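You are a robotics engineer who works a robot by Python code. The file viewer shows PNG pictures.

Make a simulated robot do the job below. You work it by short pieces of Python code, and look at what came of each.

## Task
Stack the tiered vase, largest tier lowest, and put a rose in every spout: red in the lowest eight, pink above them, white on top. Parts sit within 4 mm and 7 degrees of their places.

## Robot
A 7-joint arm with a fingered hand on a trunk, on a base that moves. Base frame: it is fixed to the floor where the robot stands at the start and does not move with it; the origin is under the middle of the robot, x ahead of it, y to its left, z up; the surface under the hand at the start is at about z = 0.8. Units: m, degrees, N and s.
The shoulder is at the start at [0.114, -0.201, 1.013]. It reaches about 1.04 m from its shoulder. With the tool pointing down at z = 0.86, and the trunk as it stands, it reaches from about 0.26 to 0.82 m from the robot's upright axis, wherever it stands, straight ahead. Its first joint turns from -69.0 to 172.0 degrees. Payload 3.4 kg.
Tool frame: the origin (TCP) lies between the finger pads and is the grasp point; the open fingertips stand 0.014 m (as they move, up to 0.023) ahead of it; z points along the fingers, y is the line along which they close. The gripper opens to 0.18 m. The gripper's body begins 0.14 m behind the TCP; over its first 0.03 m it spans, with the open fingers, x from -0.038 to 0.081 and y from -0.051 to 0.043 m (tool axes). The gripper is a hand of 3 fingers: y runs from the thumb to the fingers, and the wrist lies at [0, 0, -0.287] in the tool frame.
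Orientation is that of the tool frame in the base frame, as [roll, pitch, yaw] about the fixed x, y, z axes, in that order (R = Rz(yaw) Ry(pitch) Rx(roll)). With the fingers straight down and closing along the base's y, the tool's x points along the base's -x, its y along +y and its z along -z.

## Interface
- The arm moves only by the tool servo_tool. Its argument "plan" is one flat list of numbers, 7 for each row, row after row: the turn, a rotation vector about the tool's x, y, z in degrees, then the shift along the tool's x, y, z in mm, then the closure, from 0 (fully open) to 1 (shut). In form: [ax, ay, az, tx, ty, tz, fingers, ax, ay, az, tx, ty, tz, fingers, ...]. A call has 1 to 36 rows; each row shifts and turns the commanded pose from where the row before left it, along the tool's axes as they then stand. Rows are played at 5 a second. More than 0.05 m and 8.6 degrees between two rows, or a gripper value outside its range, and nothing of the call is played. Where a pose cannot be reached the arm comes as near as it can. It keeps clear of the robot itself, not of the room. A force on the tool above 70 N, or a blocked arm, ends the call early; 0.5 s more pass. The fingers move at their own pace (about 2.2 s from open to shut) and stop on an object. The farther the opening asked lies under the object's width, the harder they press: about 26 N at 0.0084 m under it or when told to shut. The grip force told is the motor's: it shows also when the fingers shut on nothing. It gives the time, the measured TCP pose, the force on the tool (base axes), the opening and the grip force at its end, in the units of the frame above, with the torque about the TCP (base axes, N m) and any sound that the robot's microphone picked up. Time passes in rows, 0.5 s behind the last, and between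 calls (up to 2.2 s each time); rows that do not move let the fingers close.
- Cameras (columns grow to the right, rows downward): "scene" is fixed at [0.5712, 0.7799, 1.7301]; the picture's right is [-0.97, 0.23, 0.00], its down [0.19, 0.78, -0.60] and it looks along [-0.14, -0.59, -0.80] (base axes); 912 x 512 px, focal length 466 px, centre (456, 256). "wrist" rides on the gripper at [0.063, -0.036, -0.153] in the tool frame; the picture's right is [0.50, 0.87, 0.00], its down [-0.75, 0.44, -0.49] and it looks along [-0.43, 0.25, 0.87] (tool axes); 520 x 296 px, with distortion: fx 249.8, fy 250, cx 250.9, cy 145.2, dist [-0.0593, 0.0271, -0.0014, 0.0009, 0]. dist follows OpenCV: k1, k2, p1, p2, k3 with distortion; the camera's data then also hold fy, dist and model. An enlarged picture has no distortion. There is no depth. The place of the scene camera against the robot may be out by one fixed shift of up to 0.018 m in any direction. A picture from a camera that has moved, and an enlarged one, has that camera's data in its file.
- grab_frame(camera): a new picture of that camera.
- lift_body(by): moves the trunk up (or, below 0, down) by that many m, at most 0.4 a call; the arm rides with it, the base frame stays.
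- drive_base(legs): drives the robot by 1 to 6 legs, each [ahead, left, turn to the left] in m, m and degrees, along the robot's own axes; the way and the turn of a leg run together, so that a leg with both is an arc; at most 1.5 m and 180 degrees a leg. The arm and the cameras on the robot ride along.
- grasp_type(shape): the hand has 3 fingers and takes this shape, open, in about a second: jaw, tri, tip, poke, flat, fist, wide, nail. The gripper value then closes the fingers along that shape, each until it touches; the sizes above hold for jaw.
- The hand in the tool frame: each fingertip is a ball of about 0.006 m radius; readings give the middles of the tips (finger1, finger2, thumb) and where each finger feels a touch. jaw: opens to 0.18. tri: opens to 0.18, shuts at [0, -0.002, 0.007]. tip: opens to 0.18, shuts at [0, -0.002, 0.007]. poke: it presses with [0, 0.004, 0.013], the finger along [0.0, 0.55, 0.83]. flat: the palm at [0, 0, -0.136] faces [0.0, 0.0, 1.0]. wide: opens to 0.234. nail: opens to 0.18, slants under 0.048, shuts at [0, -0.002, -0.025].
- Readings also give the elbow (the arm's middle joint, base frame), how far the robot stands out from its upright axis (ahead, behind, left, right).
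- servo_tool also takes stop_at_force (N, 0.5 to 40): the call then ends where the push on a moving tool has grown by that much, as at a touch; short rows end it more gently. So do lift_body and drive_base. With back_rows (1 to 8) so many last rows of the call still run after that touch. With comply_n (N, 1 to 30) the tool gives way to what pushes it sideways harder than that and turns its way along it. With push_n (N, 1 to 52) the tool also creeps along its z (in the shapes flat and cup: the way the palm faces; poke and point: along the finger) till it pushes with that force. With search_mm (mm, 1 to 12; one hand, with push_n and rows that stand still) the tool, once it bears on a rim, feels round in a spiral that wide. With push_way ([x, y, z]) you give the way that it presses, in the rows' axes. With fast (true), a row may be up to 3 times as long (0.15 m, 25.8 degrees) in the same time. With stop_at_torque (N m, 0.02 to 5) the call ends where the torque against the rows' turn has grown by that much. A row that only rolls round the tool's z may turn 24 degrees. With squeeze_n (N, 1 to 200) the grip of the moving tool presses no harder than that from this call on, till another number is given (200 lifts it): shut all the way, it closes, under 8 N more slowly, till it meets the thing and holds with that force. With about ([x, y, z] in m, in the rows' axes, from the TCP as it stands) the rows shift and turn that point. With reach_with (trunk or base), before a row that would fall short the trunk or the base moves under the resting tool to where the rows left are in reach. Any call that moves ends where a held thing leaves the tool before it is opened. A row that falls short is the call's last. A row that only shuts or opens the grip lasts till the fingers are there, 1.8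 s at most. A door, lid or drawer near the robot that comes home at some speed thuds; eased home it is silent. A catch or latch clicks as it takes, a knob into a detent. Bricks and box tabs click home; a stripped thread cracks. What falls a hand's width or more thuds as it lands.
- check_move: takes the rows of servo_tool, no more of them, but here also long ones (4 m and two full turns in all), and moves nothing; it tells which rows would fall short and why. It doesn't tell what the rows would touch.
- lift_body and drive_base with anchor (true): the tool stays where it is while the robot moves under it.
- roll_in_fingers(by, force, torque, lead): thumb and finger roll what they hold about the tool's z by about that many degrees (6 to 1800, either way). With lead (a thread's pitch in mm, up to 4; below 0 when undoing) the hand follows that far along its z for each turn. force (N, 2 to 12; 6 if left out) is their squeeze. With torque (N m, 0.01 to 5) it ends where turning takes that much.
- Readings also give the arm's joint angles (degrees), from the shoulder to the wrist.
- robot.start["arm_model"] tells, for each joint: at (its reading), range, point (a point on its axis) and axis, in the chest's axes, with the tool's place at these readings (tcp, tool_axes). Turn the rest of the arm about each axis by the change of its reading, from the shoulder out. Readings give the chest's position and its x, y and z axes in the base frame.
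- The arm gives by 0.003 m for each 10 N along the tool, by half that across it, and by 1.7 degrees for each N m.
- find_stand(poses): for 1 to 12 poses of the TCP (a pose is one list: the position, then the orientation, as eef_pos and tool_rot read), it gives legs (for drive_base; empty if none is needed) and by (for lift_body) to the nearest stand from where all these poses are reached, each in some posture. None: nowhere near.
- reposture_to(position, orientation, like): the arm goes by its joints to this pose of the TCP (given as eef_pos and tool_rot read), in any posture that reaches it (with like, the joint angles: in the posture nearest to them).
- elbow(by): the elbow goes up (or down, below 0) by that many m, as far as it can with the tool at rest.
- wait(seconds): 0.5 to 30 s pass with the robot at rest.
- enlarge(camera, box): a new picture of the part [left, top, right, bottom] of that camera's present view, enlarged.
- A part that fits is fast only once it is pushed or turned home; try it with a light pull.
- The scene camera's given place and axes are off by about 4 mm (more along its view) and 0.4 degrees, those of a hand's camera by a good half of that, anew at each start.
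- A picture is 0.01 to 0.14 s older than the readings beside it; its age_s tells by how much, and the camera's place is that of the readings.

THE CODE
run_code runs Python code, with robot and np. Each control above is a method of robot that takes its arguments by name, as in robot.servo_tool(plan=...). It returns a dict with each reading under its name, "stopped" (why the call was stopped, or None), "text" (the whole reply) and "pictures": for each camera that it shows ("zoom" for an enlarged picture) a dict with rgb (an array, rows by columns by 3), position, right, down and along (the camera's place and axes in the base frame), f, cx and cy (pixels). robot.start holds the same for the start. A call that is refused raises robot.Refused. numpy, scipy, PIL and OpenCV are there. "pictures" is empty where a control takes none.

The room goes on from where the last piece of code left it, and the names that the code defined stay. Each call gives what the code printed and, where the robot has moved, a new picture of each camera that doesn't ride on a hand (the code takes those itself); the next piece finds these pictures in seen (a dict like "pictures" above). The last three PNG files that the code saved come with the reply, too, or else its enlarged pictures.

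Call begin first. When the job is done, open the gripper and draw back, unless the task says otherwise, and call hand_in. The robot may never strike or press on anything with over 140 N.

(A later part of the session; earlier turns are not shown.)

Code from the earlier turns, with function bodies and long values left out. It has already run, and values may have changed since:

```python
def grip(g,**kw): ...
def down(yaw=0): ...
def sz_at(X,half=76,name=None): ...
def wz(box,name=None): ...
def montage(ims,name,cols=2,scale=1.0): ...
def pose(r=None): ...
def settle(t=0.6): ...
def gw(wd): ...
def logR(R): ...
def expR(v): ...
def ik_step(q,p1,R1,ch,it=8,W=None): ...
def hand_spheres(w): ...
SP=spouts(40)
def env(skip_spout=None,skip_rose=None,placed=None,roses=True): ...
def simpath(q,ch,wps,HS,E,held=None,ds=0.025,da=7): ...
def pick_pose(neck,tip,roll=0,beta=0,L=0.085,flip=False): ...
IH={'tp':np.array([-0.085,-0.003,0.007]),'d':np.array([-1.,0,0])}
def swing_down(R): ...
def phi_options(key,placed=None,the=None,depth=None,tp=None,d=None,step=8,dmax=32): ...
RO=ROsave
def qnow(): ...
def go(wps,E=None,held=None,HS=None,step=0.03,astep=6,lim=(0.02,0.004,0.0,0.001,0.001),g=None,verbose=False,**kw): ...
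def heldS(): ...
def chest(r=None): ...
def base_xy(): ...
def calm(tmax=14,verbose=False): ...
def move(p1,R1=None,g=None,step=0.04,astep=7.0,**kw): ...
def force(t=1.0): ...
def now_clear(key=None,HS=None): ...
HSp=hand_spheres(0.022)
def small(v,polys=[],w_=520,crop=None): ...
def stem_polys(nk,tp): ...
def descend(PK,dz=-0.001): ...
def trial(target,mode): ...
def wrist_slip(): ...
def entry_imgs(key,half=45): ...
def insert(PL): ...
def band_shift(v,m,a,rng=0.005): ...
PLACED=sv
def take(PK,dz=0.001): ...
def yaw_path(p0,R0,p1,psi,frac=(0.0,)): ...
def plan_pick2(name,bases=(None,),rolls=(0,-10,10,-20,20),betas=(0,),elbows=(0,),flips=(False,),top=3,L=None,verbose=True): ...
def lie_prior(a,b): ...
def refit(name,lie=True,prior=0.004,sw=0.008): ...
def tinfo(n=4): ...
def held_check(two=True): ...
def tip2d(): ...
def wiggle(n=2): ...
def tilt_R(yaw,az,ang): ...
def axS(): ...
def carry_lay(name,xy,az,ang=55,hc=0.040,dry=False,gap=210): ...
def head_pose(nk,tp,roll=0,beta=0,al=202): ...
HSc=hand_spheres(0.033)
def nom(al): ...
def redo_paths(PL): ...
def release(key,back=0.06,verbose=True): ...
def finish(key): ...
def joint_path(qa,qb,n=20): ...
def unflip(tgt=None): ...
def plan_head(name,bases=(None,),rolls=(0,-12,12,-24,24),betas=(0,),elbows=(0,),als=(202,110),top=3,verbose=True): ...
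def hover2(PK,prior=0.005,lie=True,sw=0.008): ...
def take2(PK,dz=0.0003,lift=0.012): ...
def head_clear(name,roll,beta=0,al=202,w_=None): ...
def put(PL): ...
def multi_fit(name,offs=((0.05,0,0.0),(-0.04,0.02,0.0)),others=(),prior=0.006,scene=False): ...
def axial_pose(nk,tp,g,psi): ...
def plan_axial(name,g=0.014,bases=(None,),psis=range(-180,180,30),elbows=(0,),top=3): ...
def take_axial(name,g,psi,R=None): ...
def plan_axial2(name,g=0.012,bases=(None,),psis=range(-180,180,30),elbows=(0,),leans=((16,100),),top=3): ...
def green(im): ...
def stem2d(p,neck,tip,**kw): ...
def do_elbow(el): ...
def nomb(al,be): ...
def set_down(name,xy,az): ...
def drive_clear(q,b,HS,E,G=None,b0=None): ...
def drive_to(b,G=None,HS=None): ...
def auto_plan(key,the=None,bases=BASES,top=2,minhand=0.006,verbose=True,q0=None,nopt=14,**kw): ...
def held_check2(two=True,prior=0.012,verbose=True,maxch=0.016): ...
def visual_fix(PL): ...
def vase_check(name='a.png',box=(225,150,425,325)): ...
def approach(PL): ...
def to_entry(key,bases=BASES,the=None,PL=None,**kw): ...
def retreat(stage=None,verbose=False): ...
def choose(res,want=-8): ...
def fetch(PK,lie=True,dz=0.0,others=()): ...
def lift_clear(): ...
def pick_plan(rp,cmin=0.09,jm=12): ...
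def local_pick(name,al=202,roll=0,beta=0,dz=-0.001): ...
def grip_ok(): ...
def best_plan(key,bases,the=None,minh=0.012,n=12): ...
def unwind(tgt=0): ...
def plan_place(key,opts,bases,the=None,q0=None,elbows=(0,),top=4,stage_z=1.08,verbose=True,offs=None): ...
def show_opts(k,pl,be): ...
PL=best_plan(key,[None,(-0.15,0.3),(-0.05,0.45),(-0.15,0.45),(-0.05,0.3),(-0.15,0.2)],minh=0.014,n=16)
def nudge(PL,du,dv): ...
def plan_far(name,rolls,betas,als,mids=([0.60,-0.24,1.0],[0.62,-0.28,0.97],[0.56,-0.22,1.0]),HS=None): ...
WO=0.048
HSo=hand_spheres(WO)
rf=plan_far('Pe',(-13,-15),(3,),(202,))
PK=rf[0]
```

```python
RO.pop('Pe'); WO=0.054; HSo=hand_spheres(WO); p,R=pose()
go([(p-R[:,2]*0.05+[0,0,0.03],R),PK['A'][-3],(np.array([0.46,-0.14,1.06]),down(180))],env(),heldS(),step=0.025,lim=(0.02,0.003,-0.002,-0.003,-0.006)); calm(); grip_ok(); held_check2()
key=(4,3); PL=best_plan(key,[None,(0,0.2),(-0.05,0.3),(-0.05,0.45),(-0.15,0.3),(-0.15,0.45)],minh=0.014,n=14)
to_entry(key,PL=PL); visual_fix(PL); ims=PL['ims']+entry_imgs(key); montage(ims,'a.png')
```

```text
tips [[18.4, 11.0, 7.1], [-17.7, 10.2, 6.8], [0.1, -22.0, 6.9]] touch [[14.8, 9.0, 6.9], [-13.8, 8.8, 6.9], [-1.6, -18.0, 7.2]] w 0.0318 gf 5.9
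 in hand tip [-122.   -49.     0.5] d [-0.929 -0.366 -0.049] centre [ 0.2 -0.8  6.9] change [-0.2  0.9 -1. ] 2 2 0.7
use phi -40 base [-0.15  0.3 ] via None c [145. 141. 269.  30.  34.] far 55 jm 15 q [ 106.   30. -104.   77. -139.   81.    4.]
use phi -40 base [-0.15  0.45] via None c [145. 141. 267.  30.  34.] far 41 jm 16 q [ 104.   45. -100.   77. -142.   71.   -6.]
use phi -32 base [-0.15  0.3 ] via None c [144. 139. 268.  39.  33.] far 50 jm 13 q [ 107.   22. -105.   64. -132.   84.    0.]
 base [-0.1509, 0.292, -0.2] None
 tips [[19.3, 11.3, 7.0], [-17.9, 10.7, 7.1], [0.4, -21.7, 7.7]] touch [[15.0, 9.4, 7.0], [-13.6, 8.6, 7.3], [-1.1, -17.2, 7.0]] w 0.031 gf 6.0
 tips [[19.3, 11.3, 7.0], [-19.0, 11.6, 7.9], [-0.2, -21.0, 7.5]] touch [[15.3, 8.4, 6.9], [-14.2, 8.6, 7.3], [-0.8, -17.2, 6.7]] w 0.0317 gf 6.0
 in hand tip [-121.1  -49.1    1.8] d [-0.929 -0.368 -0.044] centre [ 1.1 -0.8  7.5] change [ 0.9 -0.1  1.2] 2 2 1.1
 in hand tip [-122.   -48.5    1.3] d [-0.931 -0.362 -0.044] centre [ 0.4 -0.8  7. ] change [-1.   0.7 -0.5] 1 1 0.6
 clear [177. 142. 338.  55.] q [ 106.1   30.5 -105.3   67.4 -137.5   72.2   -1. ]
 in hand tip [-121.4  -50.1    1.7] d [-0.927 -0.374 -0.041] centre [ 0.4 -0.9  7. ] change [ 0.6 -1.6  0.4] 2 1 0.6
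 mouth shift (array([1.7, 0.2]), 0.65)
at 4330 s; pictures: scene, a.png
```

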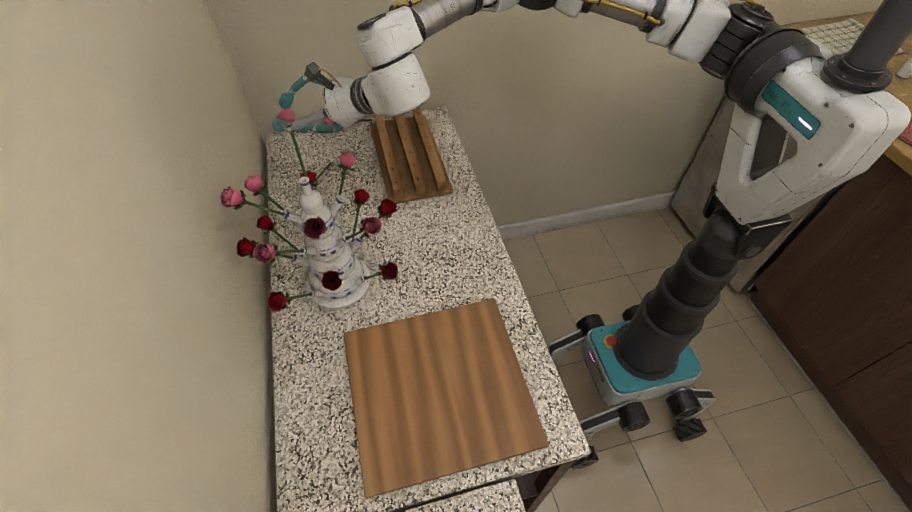

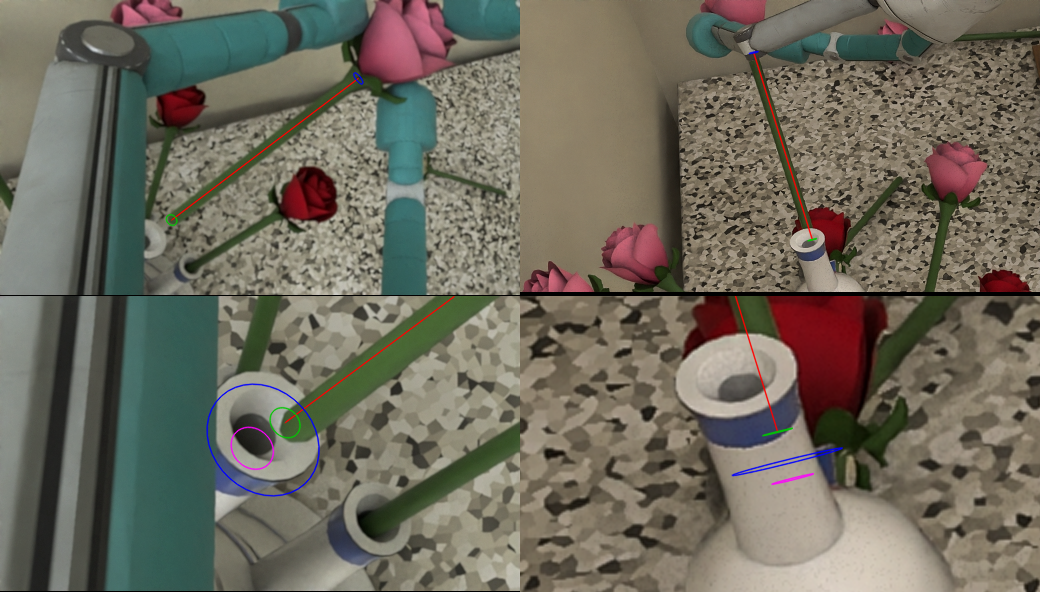

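```python
nudge(PL,-1.5,-2.3); ims=entry_imgs(key); montage(ims,'a.png')
```

```text
at 4334 s; pictures: scene, a.png
```

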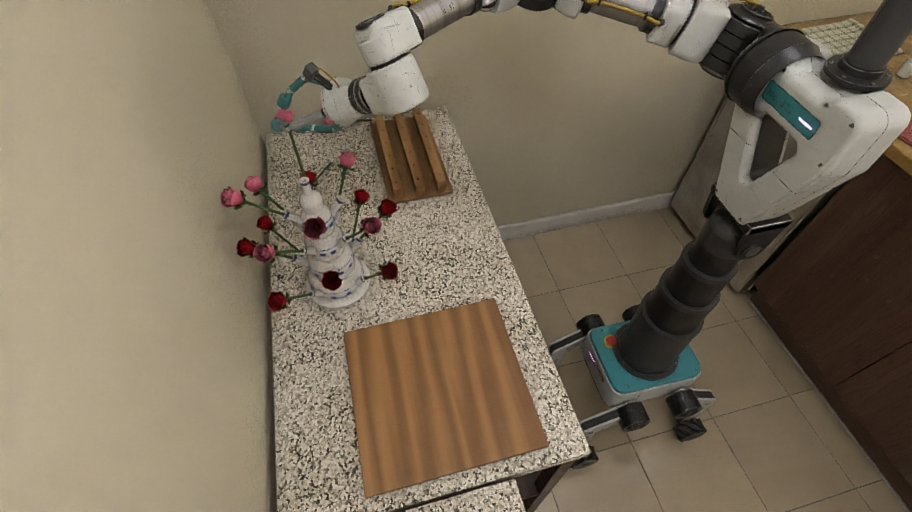

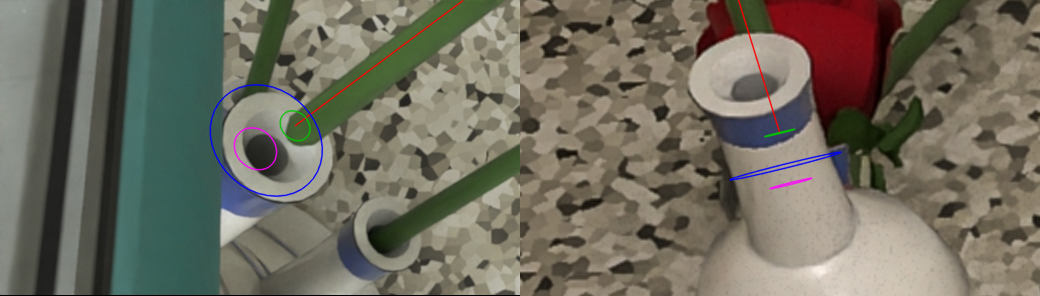

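```python
if put(PL):
    unwind(); calm(); vase_check('b.png',box=(205,110,425,325))
```

```text
bottom at 32.2 axial 3.27 lateral 0.07 clear [146. 143. 311.  30.]
 placed: views 2 off axis 3.9 deg tilt 43.4
 retreat c [ 208.  209.  279.   63. 1000.] jm 22
at 4371 s; pictures: scene, a.png, b.png
```

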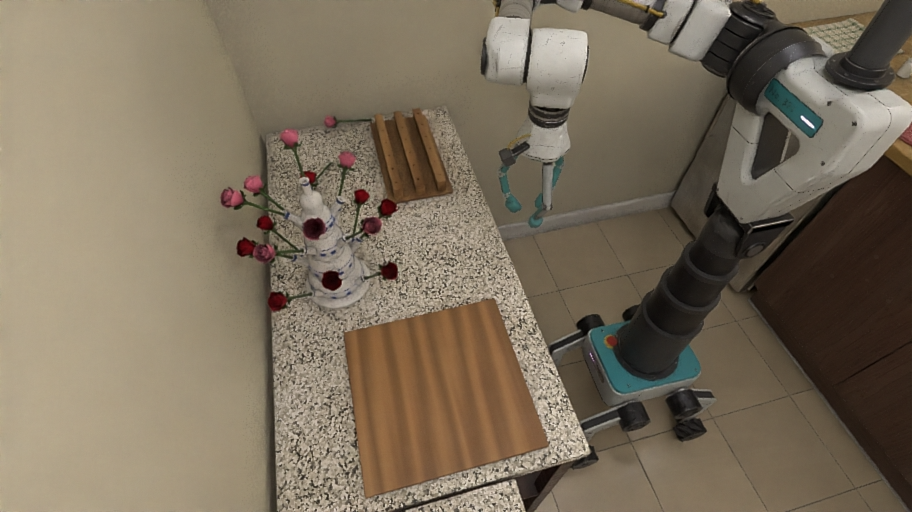

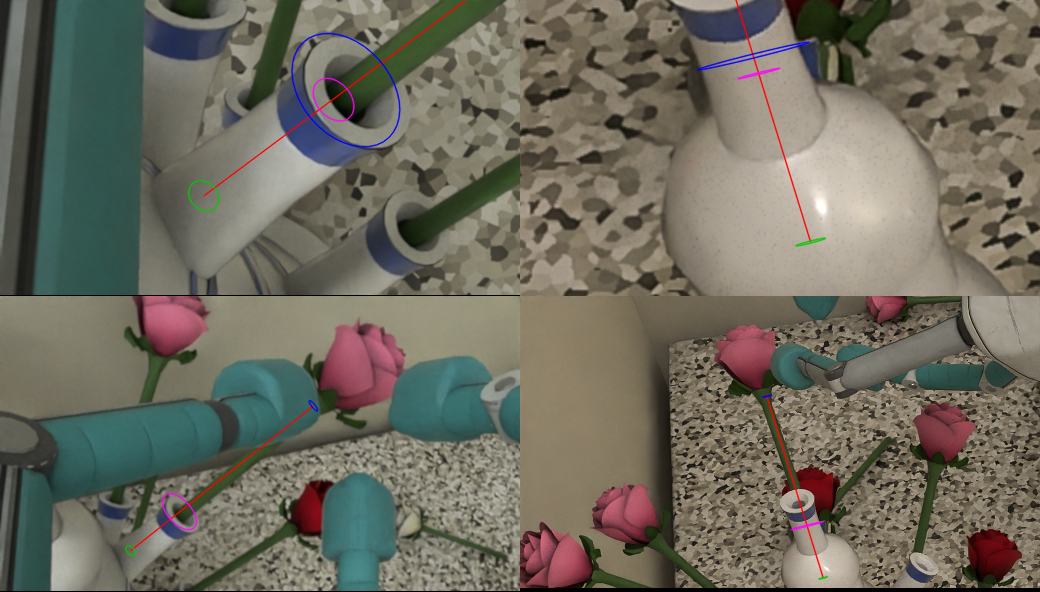

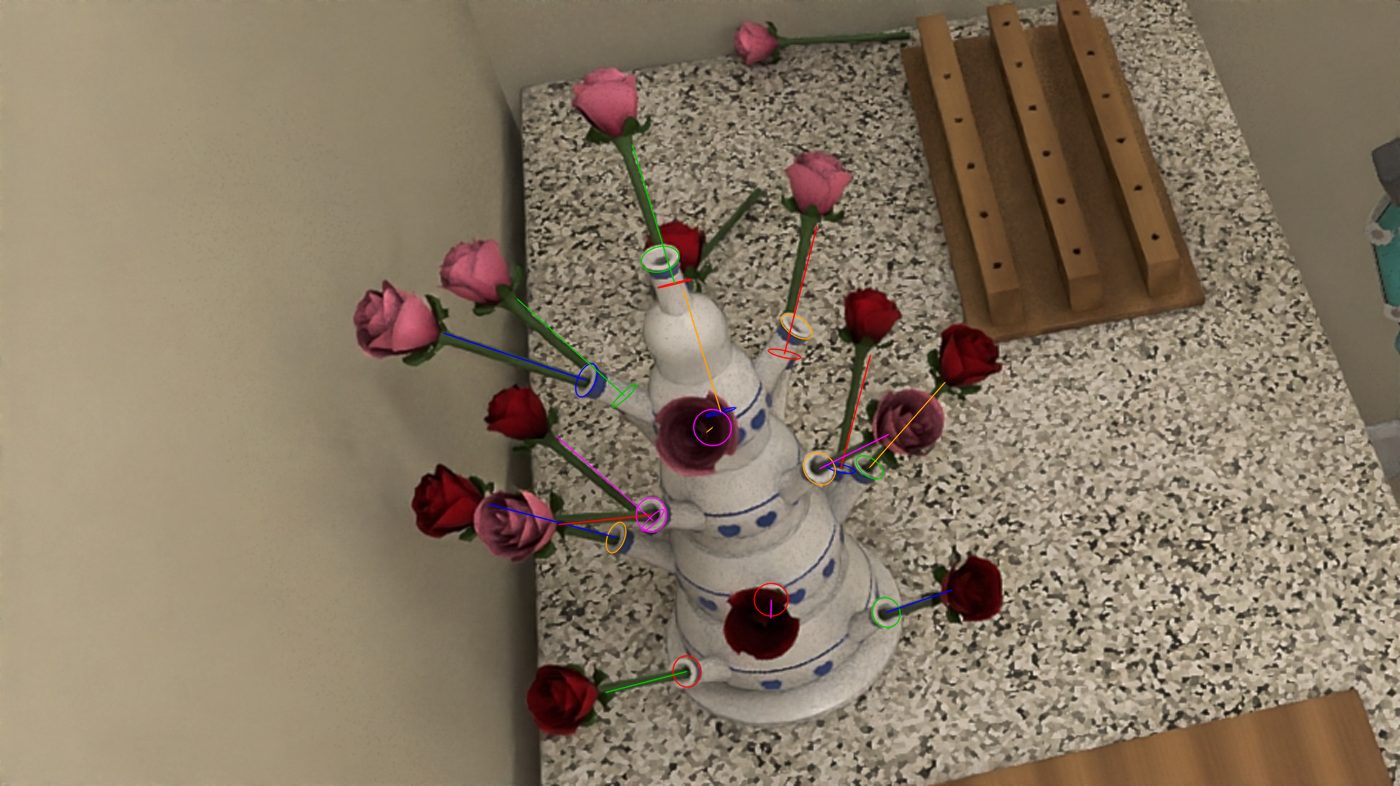

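```python
grip(gw(0.022),squeeze_n=4); drive_to((0,0.15),HS=HSp); print(pose()[0],qnow())
nk,tp=RO['Pf']; E=env(skip_rose='Pf'); q0=qnow(); ch=chest(); out=[]; p0,R0=pose()
for roll in (-22,-27,-32,-38):
  for fl in (False,True):
    pg,Rg=pick_pose(nk,tp,roll if not fl else -roll,0,0.088,fl); h=-Rg[:,2]; psi=swing_down(Rg)
    for Y in yaw_path(p0,R0,p0,psi):
        r0=simpath(q0,ch,Y,HSp,E,ds=0.05,da=15)
        if not r0['ok']: continue
        for mid in ([0.58,-0.24,1.0],[0.60,-0.30,0.97]):
            Rm=down(psi); W=[(np.array(mid),Rm@expR(logR(Rm.T@Rg)*0.7)),(pg+h*0.10,Rg),(pg+h*0.05,Rg),(pg,Rg)]
            r=simpath(r0['q'],ch,W,HSp,E)
            if r['ok']: out.append(dict(name='Pf',roll=roll if not fl else -roll,beta=0,flip=fl,L=0.088,A=Y+W[:3],c=r['c'],jm=r['jm'],q=r['q'])); print(roll,fl,mid,(r['c'][:4]*1000).round(0),round(r['jm']),r['q'].round(0))
```

```text
base [0.0031, 0.1625, -0.6] None
[0.4553 0.1084 1.0991] [104.5  33.3 -92.3 102.1 -78.1  93.3 -18.8]
-22 False [0.58, -0.24, 1.0] [21. 17.  2. 68.] 21 [  79.   52. -104.   39.  -99.   59.  -94.]
-22 False [0.6, -0.3, 0.97] [21. 17.  2. 68.] 21 [  79.   52. -104.   39.  -99.   60.  -94.]
-22 True [0.58, -0.24, 1.0] [26.  5.  1. 47.] 18 [  85.   51. -119.   40.  -88.   55.   87.]
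-22 True [0.6, -0.3, 0.97] [26.  5.  1. 46.] 18 [  84.   51. -119.   40.  -89.   56.   87.]
-27 False [0.58, -0.24, 1.0] [47. 18.  1. 68.] 20 [  80.   51. -107.   42. -105.   60.  -87.]
-27 False [0.6, -0.3, 0.97] [47. 18.  1. 68.] 21 [  80.   51. -106.   42. -105.   60.  -87.]
-27 True [0.58, -0.24, 1.0] [52. 13.  0. 46.] 18 [  86.   49. -122.   42.  -95.   56.   95.]
-27 True [0.6, -0.3, 0.97] [52. 13.  0. 45.] 18 [  86.   49. -122.   42.  -95.   56.   95.]
-32 False [0.58, -0.24, 1.0] [73. 18. -0. 67.] 19 [  81.   50. -109.   45. -110.   61.  -80.]
-32 False [0.6, -0.3, 0.97] [73. 18. -0. 67.] 20 [  81.   50. -109.   45. -111.   61.  -80.]
-32 True [0.58, -0.24, 1.0] [78. 16. -1. 45.] 17 [  87.   47. -125.   44. -100.   56.  102.]
-32 True [0.6, -0.3, 0.97] [78. 16. -1. 43.] 17 [  87.   48. -124.   44. -101.   57.  102.]
-38 False [0.58, -0.24, 1.0] [104.  19.  -2.  65.] 18 [  82.   48. -113.   46. -116.   63.  -72.]
-38 False [0.6, -0.3, 0.97] [104.  19.  -2.  66.] 19 [  82.   48. -112.   46. -117.   63.  -72.]
-38 True [0.58, -0.24, 1.0] [109.  17.  -2.  43.] 17 [  87.   45. -128.   46. -106.   58.  110.]
-38 True [0.6, -0.3, 0.97] [109.  17.  -2.  42.] 17 [  87.   45. -127.   46. -107.   58.  110.]
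at 4393 s; pictures: scene
```

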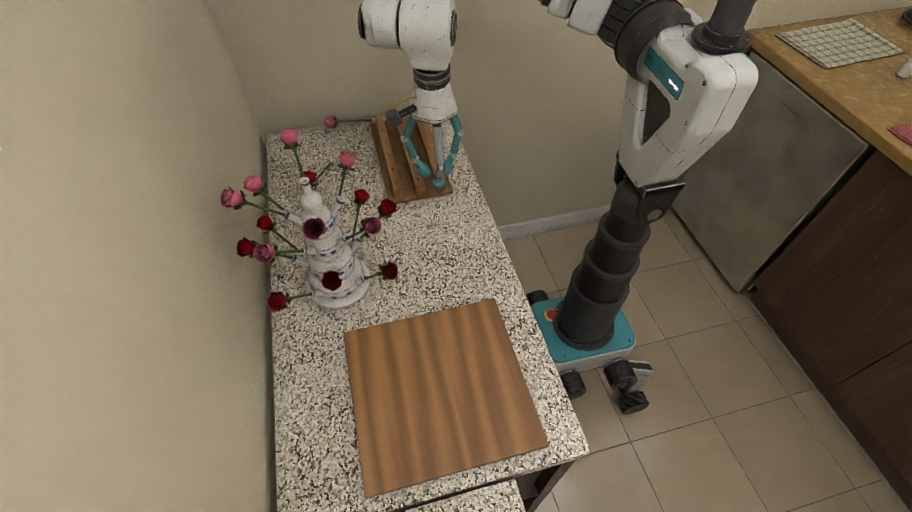

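```python
PK=[o for o in out if o['roll']==-27 and not o['flip']][0]; PK['roll']=-29; go(PK['A'],E,HS=HSp,step=0.025,verbose=True); calm(); ims=refit('Pf',lie=False); ims+=refit('Pf')
nk,tp=RO['Pf']; wallpts=np.array([[x,-0.522-0.025*(0.895-x),0.8005] for x in (0.5,0.8)])
z=wz([90,0,420,230]); montage([small(z,[wallpts]+stem_polys(nk,tp),w_=1040)],'a.png',cols=1); print(now_clear(HS=HSp),force(1.0))
```

```text
q [104.3  33.7 -92.  102.3 -78.2  93.  -19.9] pred [104.  34. -92. 102. -78.  93. -21.] c [ 231.  328.  285.   97. 1000.]
  q [ 100.5   55.6 -103.    86.3 -103.    91.2  -58.2] pred [ 101.   55. -104.   85. -102.   90.  -59.] c [ 123.  223.  145.   68. 1000.]
  q [  91.1   57.9 -106.3   62.  -111.4   72.7  -77.5] pred [  91.   58. -107.   61. -110.   72.  -78.] c [  92.   64.   89.  125. 1000.]
  q [  85.8   56.  -105.9   55.  -110.3   66.8  -80.1] pred [  85.   55. -106.   53. -109.   66.  -81.] c [  70.   41.   45.  126. 1000.]
stem neck [ 0.653  -0.4914  0.8176] tip [ 0.545  -0.4947  0.8027] az -178.2 el -7.9 views [(37, 5.2, True), (30, 5.1, True)] cost 2.1 moved [ 0.2 -1.3 -1.2]
stem neck [ 0.6533 -0.4928  0.8157] tip [ 0.545  -0.4946  0.803 ] az -179.0 el -6.7 views [(36, 5.3, True), (30, 5.0, True)] cost 2.4 moved [0.  0.1 0.3]
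[70. 40. 43. 32.] [0.03 0.01 0.05]
at 4408 s; pictures: scene, a.png
```

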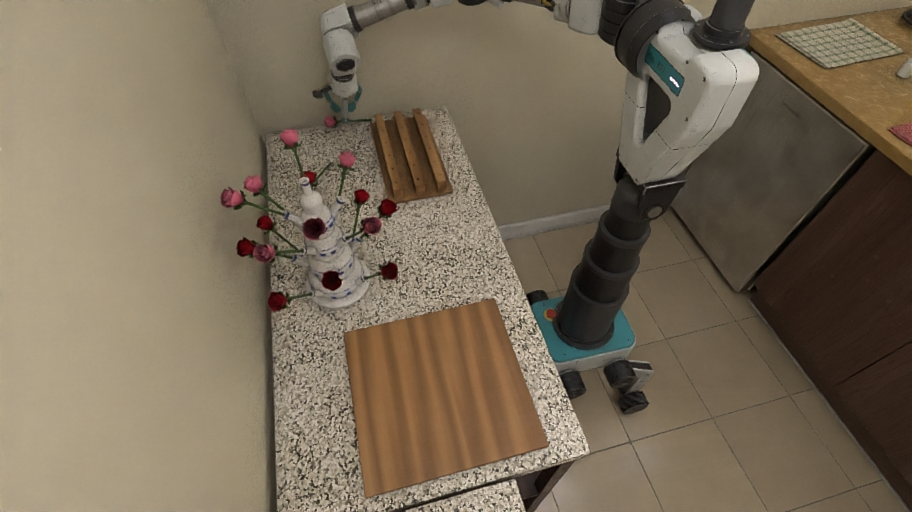

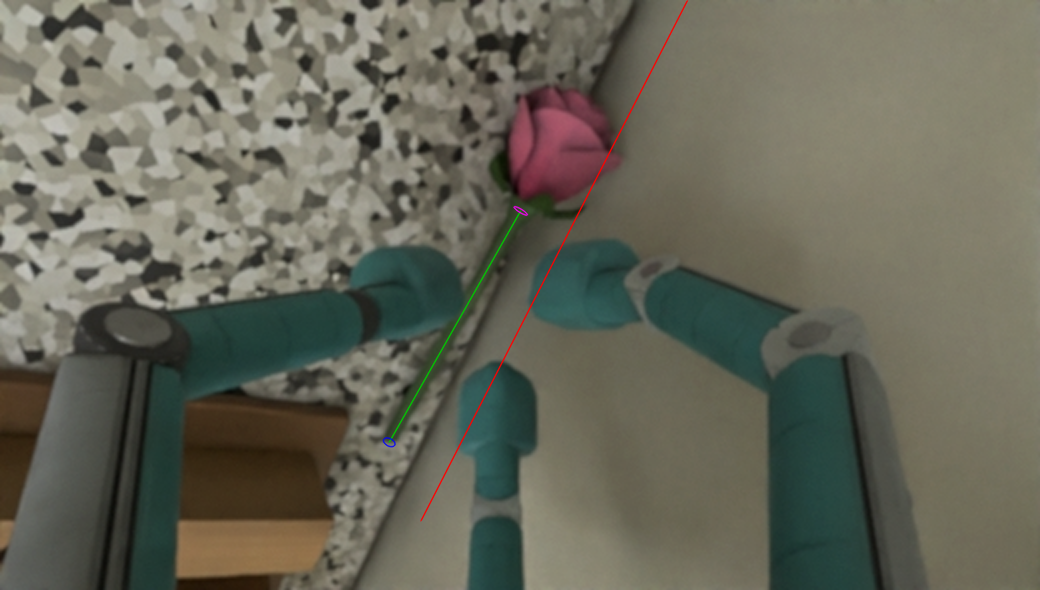

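```python
grip(gw(0.018)); descend(PK,dz=0.0); grip(1.0,squeeze_n=4); T=tinfo(3); p,R=pose()
if not np.isnan(T[2]).any():
    r=move(p+[0.012,0.007,0.002],R,step=0.004)
    r=move(p+[0.032,0.016,0.002],R,step=0.005,stop_at_force=3); tinfo(1)
    if not r['stopped']: r=move(p+[0.035,0.125,0.002],R,step=0.008); calm(); tinfo(2)
montage([small(wz([90,20,420,250]),[]),small(sz_at(pose()[0]),[])],'a.png')
```

```text
tips [[3.8, 3.5, 6.9], [-6.5, 3.7, 6.1], [0.0, -11.2, 7.4]] touch [[2.2, 1.1, 7.1], [-4.0, 0.7, 6.1], [0.1, -7.0, 6.7]] w 0.0079 gf 3.9
 tips [[3.6, 3.4, 6.8], [-6.5, 3.7, 6.1], [0.0, -11.2, 7.4]] touch [[2.0, 0.8, 7.0], [-4.2, 1.3, 5.8], [-0.3, -6.2, 6.9]] w 0.008 gf 3.4
 tips [[3.6, 3.4, 6.8], [-6.5, 3.7, 6.1], [0.0, -11.2, 7.4]] touch [[1.9, 1.0, 7.2], [nan, nan, nan], [-0.1, -6.9, 7.1]] w 0.008 gf 3.8
at 4452 s; pictures: scene, a.png
```

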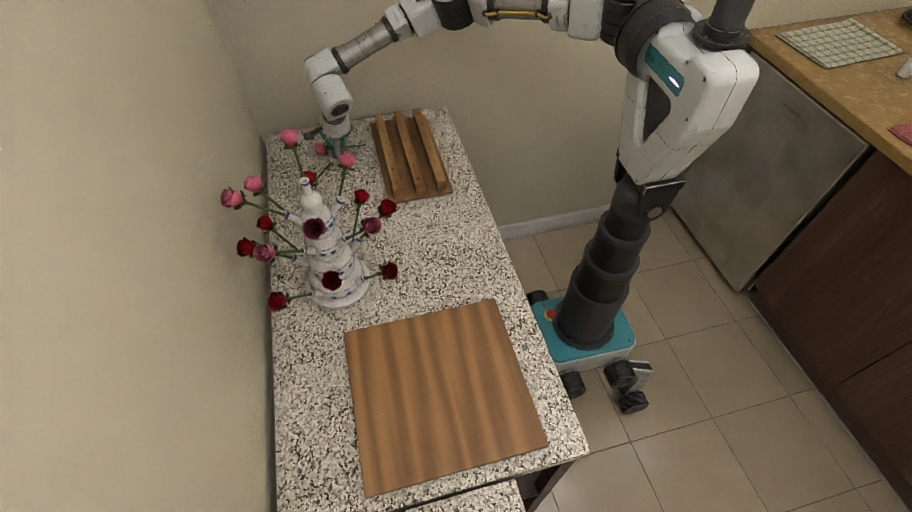

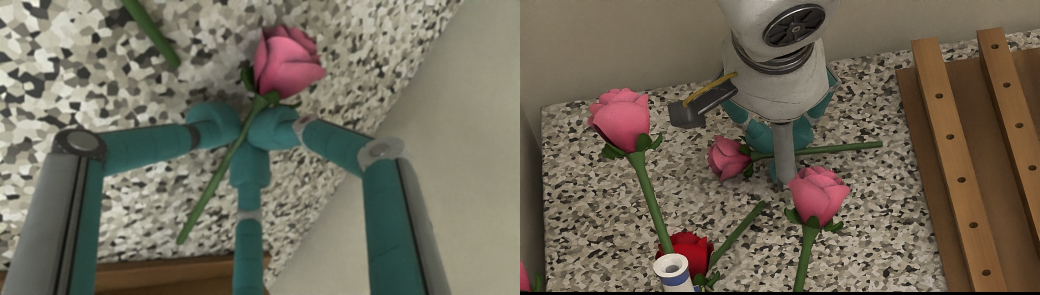

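```python
p,R=pose(); move(p-[0,0,0.002],R,step=0.001); grip(gw(0.018)); settle(0.8); nk,tp=RO['Pf']; o_=np.array([0.035,0.125,0]); RO['Pf']=(nk+o_,tp+o_)
go([(p-R[:,2]*0.05,R)],env(skip_rose='Pf'),HS=HSp,step=0.01,lim=(0.02,0.003,-0.003,0,0)); calm(); ims=refit('Pf',prior=0.008); refit('W')
nk,tp=RO['Pf']; q0=qnow(); best=[]
for roll in (0,-6,-12):
  for be in (-8,-4,0):
    pg,Rg=head_pose(nk,tp,roll,be,202); r=simpath(q0,chest(),[(pg-Rg[:,2]*0.055,Rg),(pg,Rg)],HSo,env(skip_rose='Pf'))
    if r['ok']: print(roll,be,(r['c'][:4]*1000).round(0),round(r['jm']),r['q'].round(0))
montage(ims,'a.png')
```

```text
stem neck [ 0.6884 -0.3677  0.8156] tip [ 0.5802 -0.3657  0.8033] az 178.9 el -6.5 views [(29, 5.2, True), (30, 4.8, True)] cost 2.2 moved [0.1 3.9 0.2]
stem neck [ 0.7436 -0.229   0.8158] tip [ 0.6873 -0.3214  0.8032] az -121.4 el -6.6 views [(17, 5.5, True), (35, 4.6, True)] cost 2.7 moved [-1.5  1.6  4.4]
-6 0 [ 69. 109.   6.  13.] 10 [  75.   34.  -92.   12.  -86.   67. -133.]
-12 -4 [101. 108.   5.  10.] 0 [  76.   26.  -94.    2.  -91.   69. -132.]
-12 0 [ 96. 116.   3.  10.] 19 [  77.   36.  -96.   21.  -92.   66. -122.]
at 4461 s; pictures: scene, a.png
```

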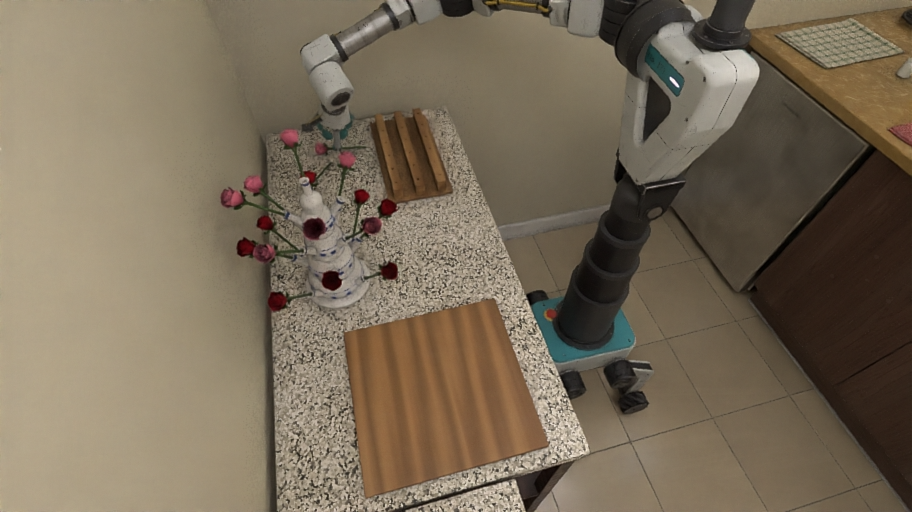

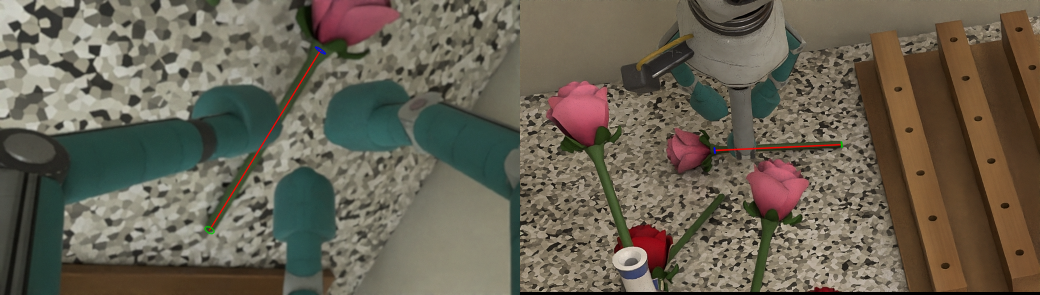

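```python
print(RO, PLACED)
print(pose())
```

```text
{'W': (array([ 0.7436, -0.229 ,  0.8158]), array([ 0.6873, -0.3214,  0.8032])), 'Pf': (array([ 0.6884, -0.3677,  0.8156]), array([ 0.5802, -0.3657,  0.8033]))} {(2, 0): 1, (1, 3): 1, (2, 3): 1, (1, 2): 1, (1, 0): 1, (1, 1): 1, (2, 1): 1, (2, 2): 1, (3, 0): 1, (3, 3): 1, (4, 0): 1, (3, 1): 1, (4, 1): 1, (3, 2): 1, (4, 3): 1}
(array([ 0.6593, -0.3434,  0.8671]), array([[ 0.9928, -0.0423,  0.1118],
       [ 0.0173, -0.8746, -0.4845],
       [ 0.1182,  0.4829, -0.8676]]))
at 4461 s; pictures: none, as the robot has not moved
```

```python
ims=local_pick('Pf',roll=-10,beta=0,dz=-0.0005)
montage(ims,'a.png')
print(pose(), IH)
```

```text
stem neck [ 0.6884 -0.3683  0.8156] tip [ 0.5801 -0.3662  0.8031] az 178.9 el -6.6 views [(39, 5.5, True), (40, 4.8, True)] cost 0.7 moved [-0.1 -0.5 -0.1]
 tips [[17.8, 10.9, 6.5], [-20.5, 11.7, 6.8], [0.0, -19.1, 7.2]] touch [[14.0, 10.1, 7.0], [-16.6, 10.0, 7.4], [-0.8, -13.6, 5.9]] w 0.0314 gf 5.8
 tips [[19.6, 12.1, 7.2], [-20.0, 11.7, 6.5], [0.5, -18.9, 5.9]] touch [[15.6, 9.5, 6.8], [-16.2, 10.3, 7.2], [-1.0, -14.4, 6.1]] w 0.0317 gf 3.9
 in hand tip [-123.   -44.8    4.9] d [-0.935 -0.354 -0.006] centre [-0.1  1.8  5.7] change [-1.   4.1 -1.5] 2 2 1.6
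(array([ 0.7095, -0.3677,  0.836 ]), array([[ 0.9354,  0.3372,  0.106 ],
       [ 0.3515, -0.9193, -0.1769],
       [ 0.0378,  0.2027, -0.9785]])) {'tp': array([-0.123 , -0.0448,  0.0049]), 'd': array([-0.9351, -0.3544, -0.0059]), 'g': array([0.    , 0.    , 0.0067])}
at 4490 s; pictures: scene, a.png
```

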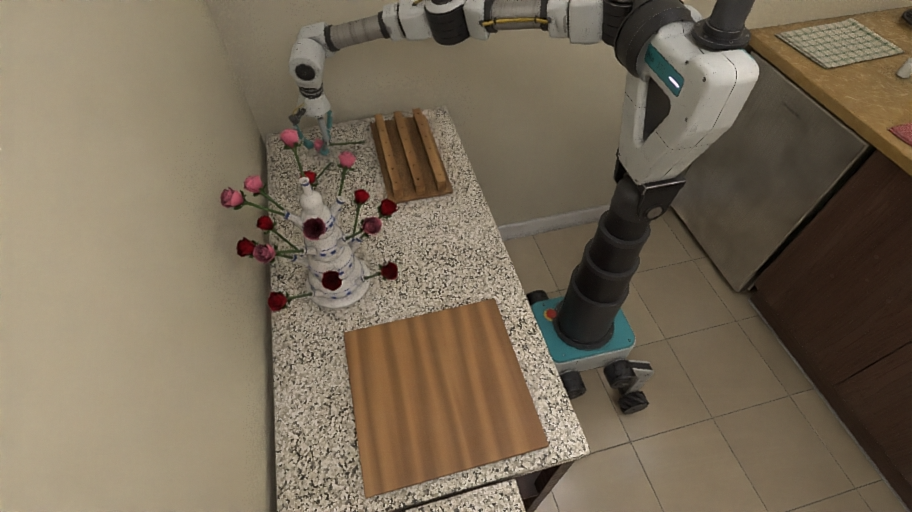

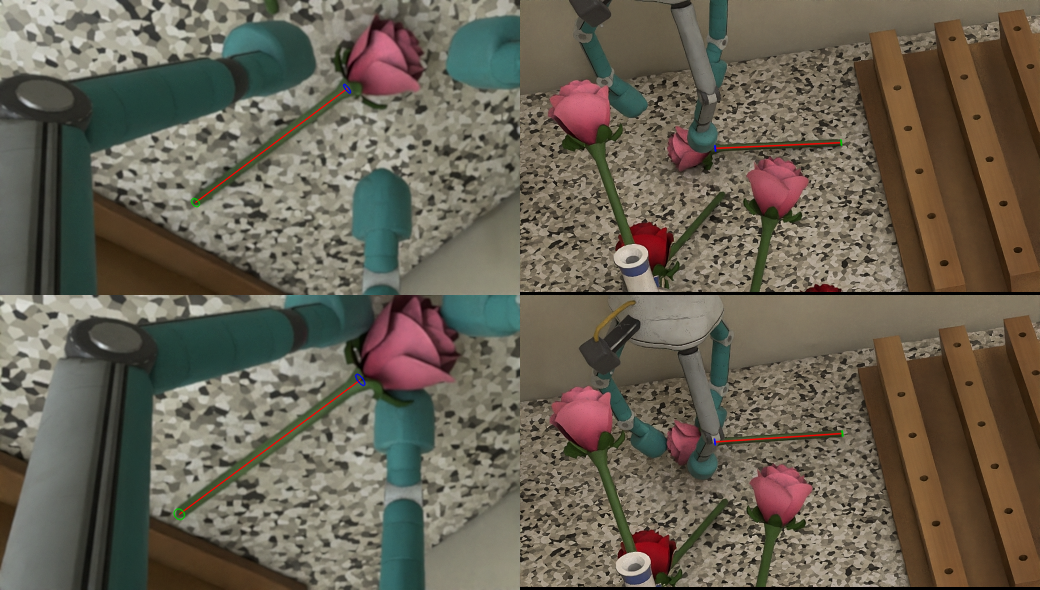

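```python
RO.pop('Pf')
p,R=pose()
W=[(p-R[:,2]*0.05+[0,0,0.03],R),(np.array([0.58,-0.24,1.0]),R),(np.array([0.46,-0.14,1.06]),down(swing_down(R)))]
q,_=ik_step(qnow(),p,R,chest())
r=simpath(q,chest(),W,HSc,env(),heldS()); print(r['ok'],(r['c']*1000).round(0),r['jm'],r['q'].round(0))
print((r['C']*1000).round(0))
```

```text
True [ 82. 120.  37.  40.  31.] 20.7654767273701 [101.  67. -94. 105. -85.  94. -72.]
[[ 87. 120.  37.  40.  31.]
 [ 89. 122.  57.  56.  41.]
 [ 91. 124.  77.  74.  50.]
 [ 93. 126.  96.  93.  63.]
 [108. 141. 107. 101.  65.]
 [123. 156. 118. 113.  72.]
 [122. 171. 128. 129.  82.]
 [121. 186. 137. 142.  93.]
 [117. 201. 135. 142. 104.]
 [111. 217. 135. 134. 114.]
 [106. 232. 138. 128. 125.]
 [102. 247. 144. 126. 135.]
 [ 98. 261. 149. 127. 144.]
 [ 94. 274. 157. 128. 150.]
 [ 91. 287. 166. 130. 158.]
 [ 88. 300. 176. 135. 167.]
 [ 86. 313. 185. 142. 174.]
 [ 84. 326. 194. 151. 173.]
 [ 82. 339. 203. 160. 174.]]
at 4490 s; pictures: none, as the robot has not moved
```

```python
go(W,env(),heldS(),step=0.025,lim=(0.02,0.003,-0.002,-0.003,-0.006)); calm(); grip_ok()
ims=held_check2(); montage(ims,'a.png')
key=(4,2); print(SP[key])
o=phi_options(key,dmax=0); print([(round(x[0]*1000),x[1],x[2]) for x in o[:24]])
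```

```text
tips [[18.6, 12.0, 7.0], [-21.0, 11.7, 6.3], [0.3, -18.8, 6.4]] touch [[14.4, 10.0, 7.4], [-16.6, 10.0, 7.1], [-1.3, -14.0, 6.2]] w 0.0318 gf 4.0
 in hand tip [-123.2  -46.7    7.9] d [-0.93  -0.367  0.013] centre [-0.9  1.6  6.2] change [-0.2 -1.8  3. ] 2 2 1.4
(array([0.6455, 0.1002, 1.0612]), array([-0.6376, -0.0817,  0.766 ]))
[(32, -112, -112), (32, 96, 96), (28, -24, -24), (26, 104, 104), (26, 88, 88), (24, -32, -32), (24, -104, -104), (23, 40, 40), (23, -40, -40), (21, 80, 80), (18, 72, 72), (17, 64, 64), (17, -48, -48), (17, 112, 112), (16, 48, 48), (16, 32, 32), (15, -96, -96), (15, 56, 56), (13, -16, -16), (12, -56, -56), (7, -88, -88), (5, -64, -64), (4, 24, 24), (2, -72, -72)]
at 4502 s; pictures: scene, a.png
```

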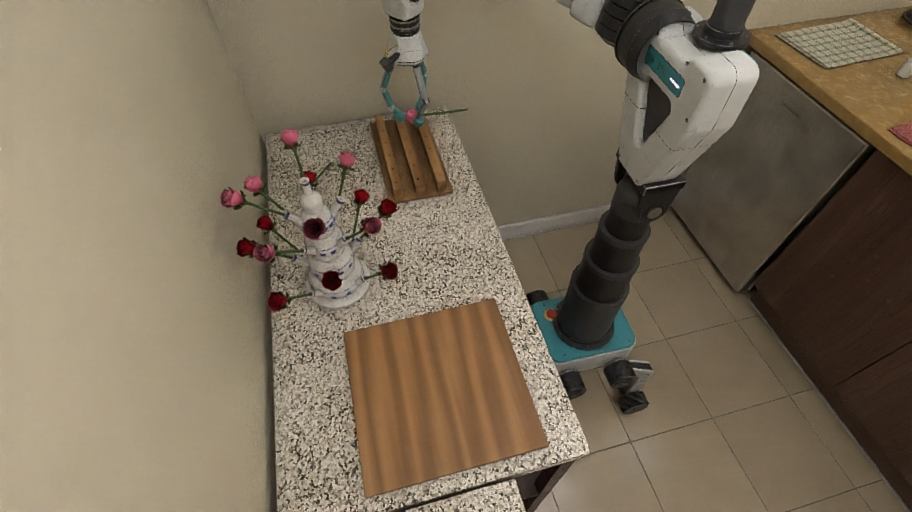

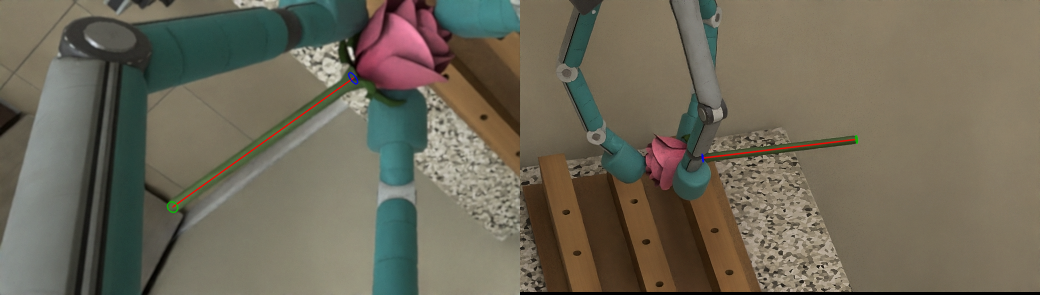

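```python
import time; t0=time.time()
PL=best_plan(key,[None,(-0.15,0.3),(-0.05,0.45),(-0.05,0.3),(0,0.2),(-0.1,0.1),(-0.15,0.45)],minh=0.02,n=12)
print(time.time()-t0); print({k:v for k,v in PL.items() if k not in ('ims',)})
```

```text
use phi 88 base [0.  0.2] via 1 c [ 95. 214. 248.  26.  28.] far 38 jm 15 q [ 75.  51. -96.  60.  -1.  88.  98.]
use phi 88 base [0.   0.16] via 1 c [ 58. 214. 242.  26.  28.] far 39 jm 15 q [ 74.  50. -95.  65.  -2.  83.  98.]
use phi 80 base [0.  0.2] via 1 c [102. 186. 249.  20.  36.] far 43 jm 17 q [ 78.  44. -95.  48.  -8.  98. 101.]
5.60833740234375
{'sc': np.float64(0.029106555334763515), 'pe': 88, 'pf': 88, 'b': array([0. , 0.2]), 'el': 0, 'Y': [(array([ 0.4268, -0.1197,  1.0681]), array([[ 0.6009, -0.7993,  0.    ],
       [-0.7993, -0.6009,  0.    ],
       [ 0.    ,  0.    , -1.    ]])), (array([ 0.3992, -0.1036,  1.0741]), array([[-0.5961, -0.8029,  0.    ],
       [-0.8029,  0.5961,  0.    ],
       [ 0.    ,  0.    , -1.    ]])), (array([ 0.3715, -0.0875,  1.08  ]), array([[-0.939,  0.344,  0.   ],
       [ 0.344,  0.939,  0.   ],
       [ 0.   ,  0.   , -1.   ]]))], 'A': [(array([ 0.4429, -0.0254,  1.2434]), array([[-0.9025,  0.4112, -0.128 ],
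       [ 0.0959,  0.4816,  0.8712],
       [ 0.4199,  0.7739, -0.474 ]])), (array([0.5546, 0.0117, 1.2134]), array([[-0.8719,  0.4677, -0.1453],
       [-0.1125,  0.0974,  0.9889],
       [ 0.4766,  0.8785, -0.0323]])), (array([0.5495, 0.0815, 1.175 ]), array([[-0.8719,  0.4677, -0.1453],
       [-0.1125,  0.0974,  0.9889],
       [ 0.4766,  0.8785, -0.0323]]))], 'W': [(array([0.5572, 0.0825, 1.1658]), array([[-0.8719,  0.4677, -0.1453],
       [-0.1125,  0.0974,  0.9889],
       [ 0.4766,  0.8785, -0.0323]])), (array([0.5635, 0.0833, 1.1581]), array([[-0.8719,  0.4677, -0.1453],
       [-0.1125,  0.0974,  0.9889],
       [ 0.4766,  0.8785, -0.0323]])), (array([0.5712, 0.0843, 1.1489]), array([[-0.8719,  0.4677, -0.1453],
       [-0.1125,  0.0974,  0.9889],
       [ 0.4766,  0.8785, -0.0323]])), (array([0.5814, 0.0856, 1.1367]), array([[-0.8719,  0.4677, -0.1453],
       [-0.1125,  0.0974,  0.9889],
       [ 0.4766,  0.8785, -0.0323]]))], 'c': array([0.0946, 0.2138, 0.2482, 0.0258, 0.0285]), 'c2': array([0.1255, 0.2138, 0.2509, 0.0258, 1.    ]), 'jm': np.float64(15.227100300555094), 'q': array([ 74.9197,  50.5135, -95.854 ,  59.6086,  -1.1555,  88.4855,  97.81  ]), 'key': (4, 2), 'the': None, 'of': (0.37, -0.25), 'via': 1, 'far': np.float64(0.03824331137998493), 's2': np.float64(0.044304549678085614)}
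at 4502 s; pictures: none, as the robot has not moved
```

```python
to_entry(key,PL=PL); visual_fix(PL); montage(PL['ims']+entry_imgs(key),'a.png')
```

```text
base [-0.0004, 0.1954, 0.6] None
 tips [[18.7, 11.2, 7.0], [-19.5, 11.7, 6.3], [-0.1, -19.0, 6.6]] touch [[14.2, 9.0, 6.8], [-17.4, 10.0, 7.2], [-1.0, -14.6, 5.7]] w 0.0324 gf 4.2
 tips [[19.6, 11.1, 7.8], [-20.6, 11.4, 6.8], [-0.1, -19.0, 6.6]] touch [[13.8, 8.7, 7.4], [-17.4, 9.9, 7.0], [-1.1, -14.7, 6.2]] w 0.0323 gf 4.0
 in hand tip [-123.8  -44.5    6.8] d [-0.939 -0.344  0.017] centre [-0.3  0.8  4.5] change [-0.6  2.2 -1.2] 2 2 5.5
 in hand tip [-123.6  -44.     4. ] d [-0.938 -0.346 -0.009] centre [-0.2  1.5  5.3] change [ 0.2  0.5 -2.7] 2 2 2.7
 clear [131. 243. 281.  60.] q [ 68.6  55.3 -82.9  76.9  -7.8  76.9 105.8]
 in hand tip [-123.   -45.9    5.5] d [-0.934 -0.358 -0.006] centre [-0.3  1.3  6.3] change [ 0.6 -1.8  1.4] 2 2 0.8
 mouth shift (array([-0.8,  2. ]), 0.5)
at 4559 s; pictures: scene, a.png
```

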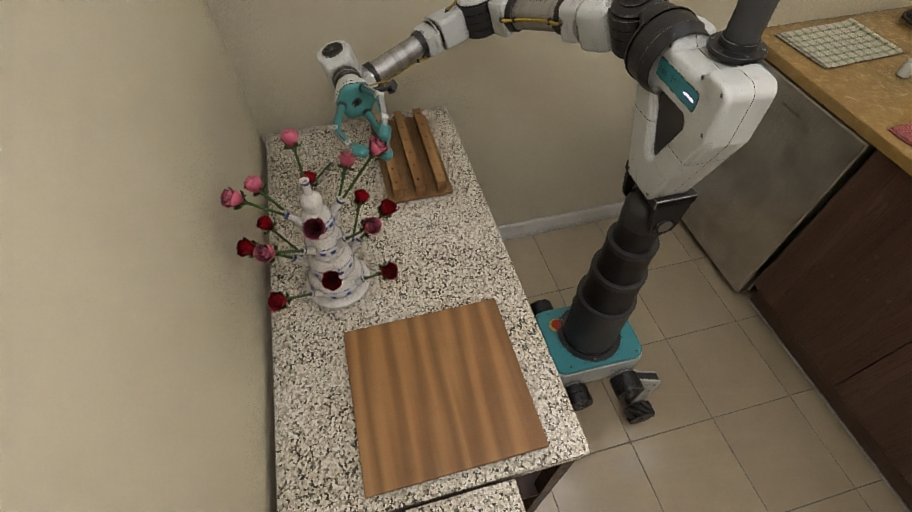

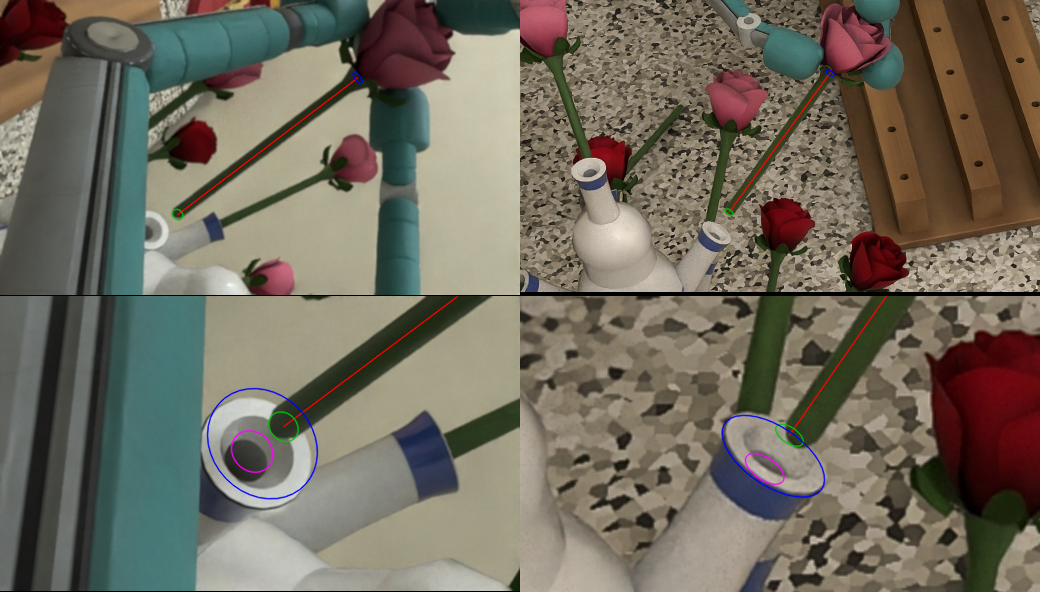

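```python
nudge(PL,-0.7,1.3); montage(entry_imgs(key),'a.png')
```

```text
at 4561 s; pictures: scene, a.png
```

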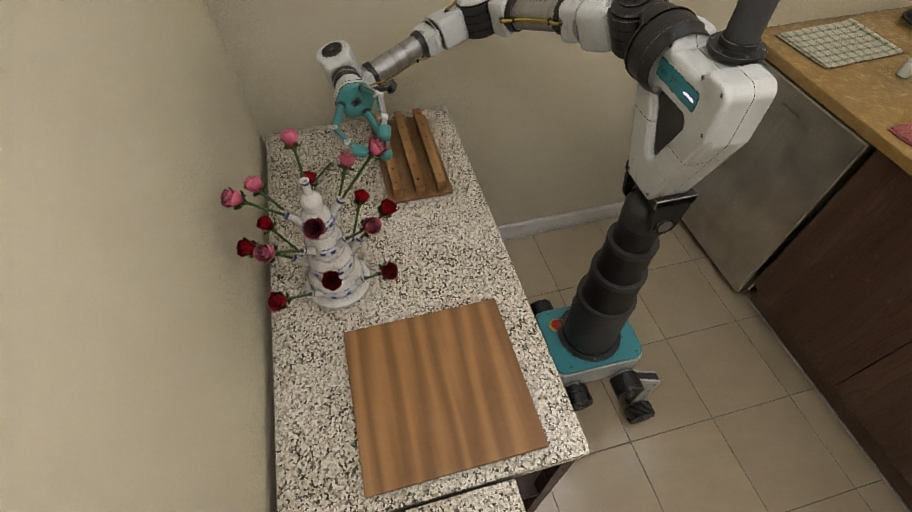

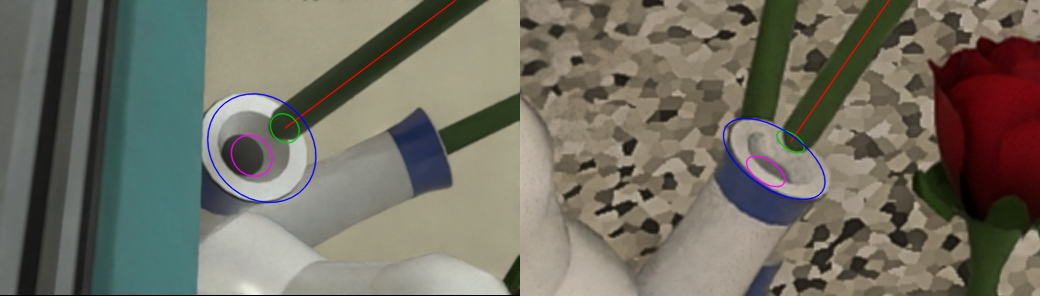

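```python
ok=put(PL); print(ok, PLACED, pose()[0])
```

```text
bottom at 32.3 axial 1.39 lateral 0.37 clear [123. 219. 259.  24.]
 placed: views 2 off axis 4.1 deg tilt 44.0
 retreat c [ 115.  209.  248.   45. 1000.] jm 16
True {(2, 0): 1, (1, 3): 1, (2, 3): 1, (1, 2): 1, (1, 0): 1, (1, 1): 1, (2, 1): 1, (2, 2): 1, (3, 0): 1, (3, 3): 1, (4, 0): 1, (3, 1): 1, (4, 1): 1, (3, 2): 1, (4, 3): 1, (4, 2): 1} [ 0.3799 -0.0535  1.1007]
at 4598 s; pictures: scene, a.png
```

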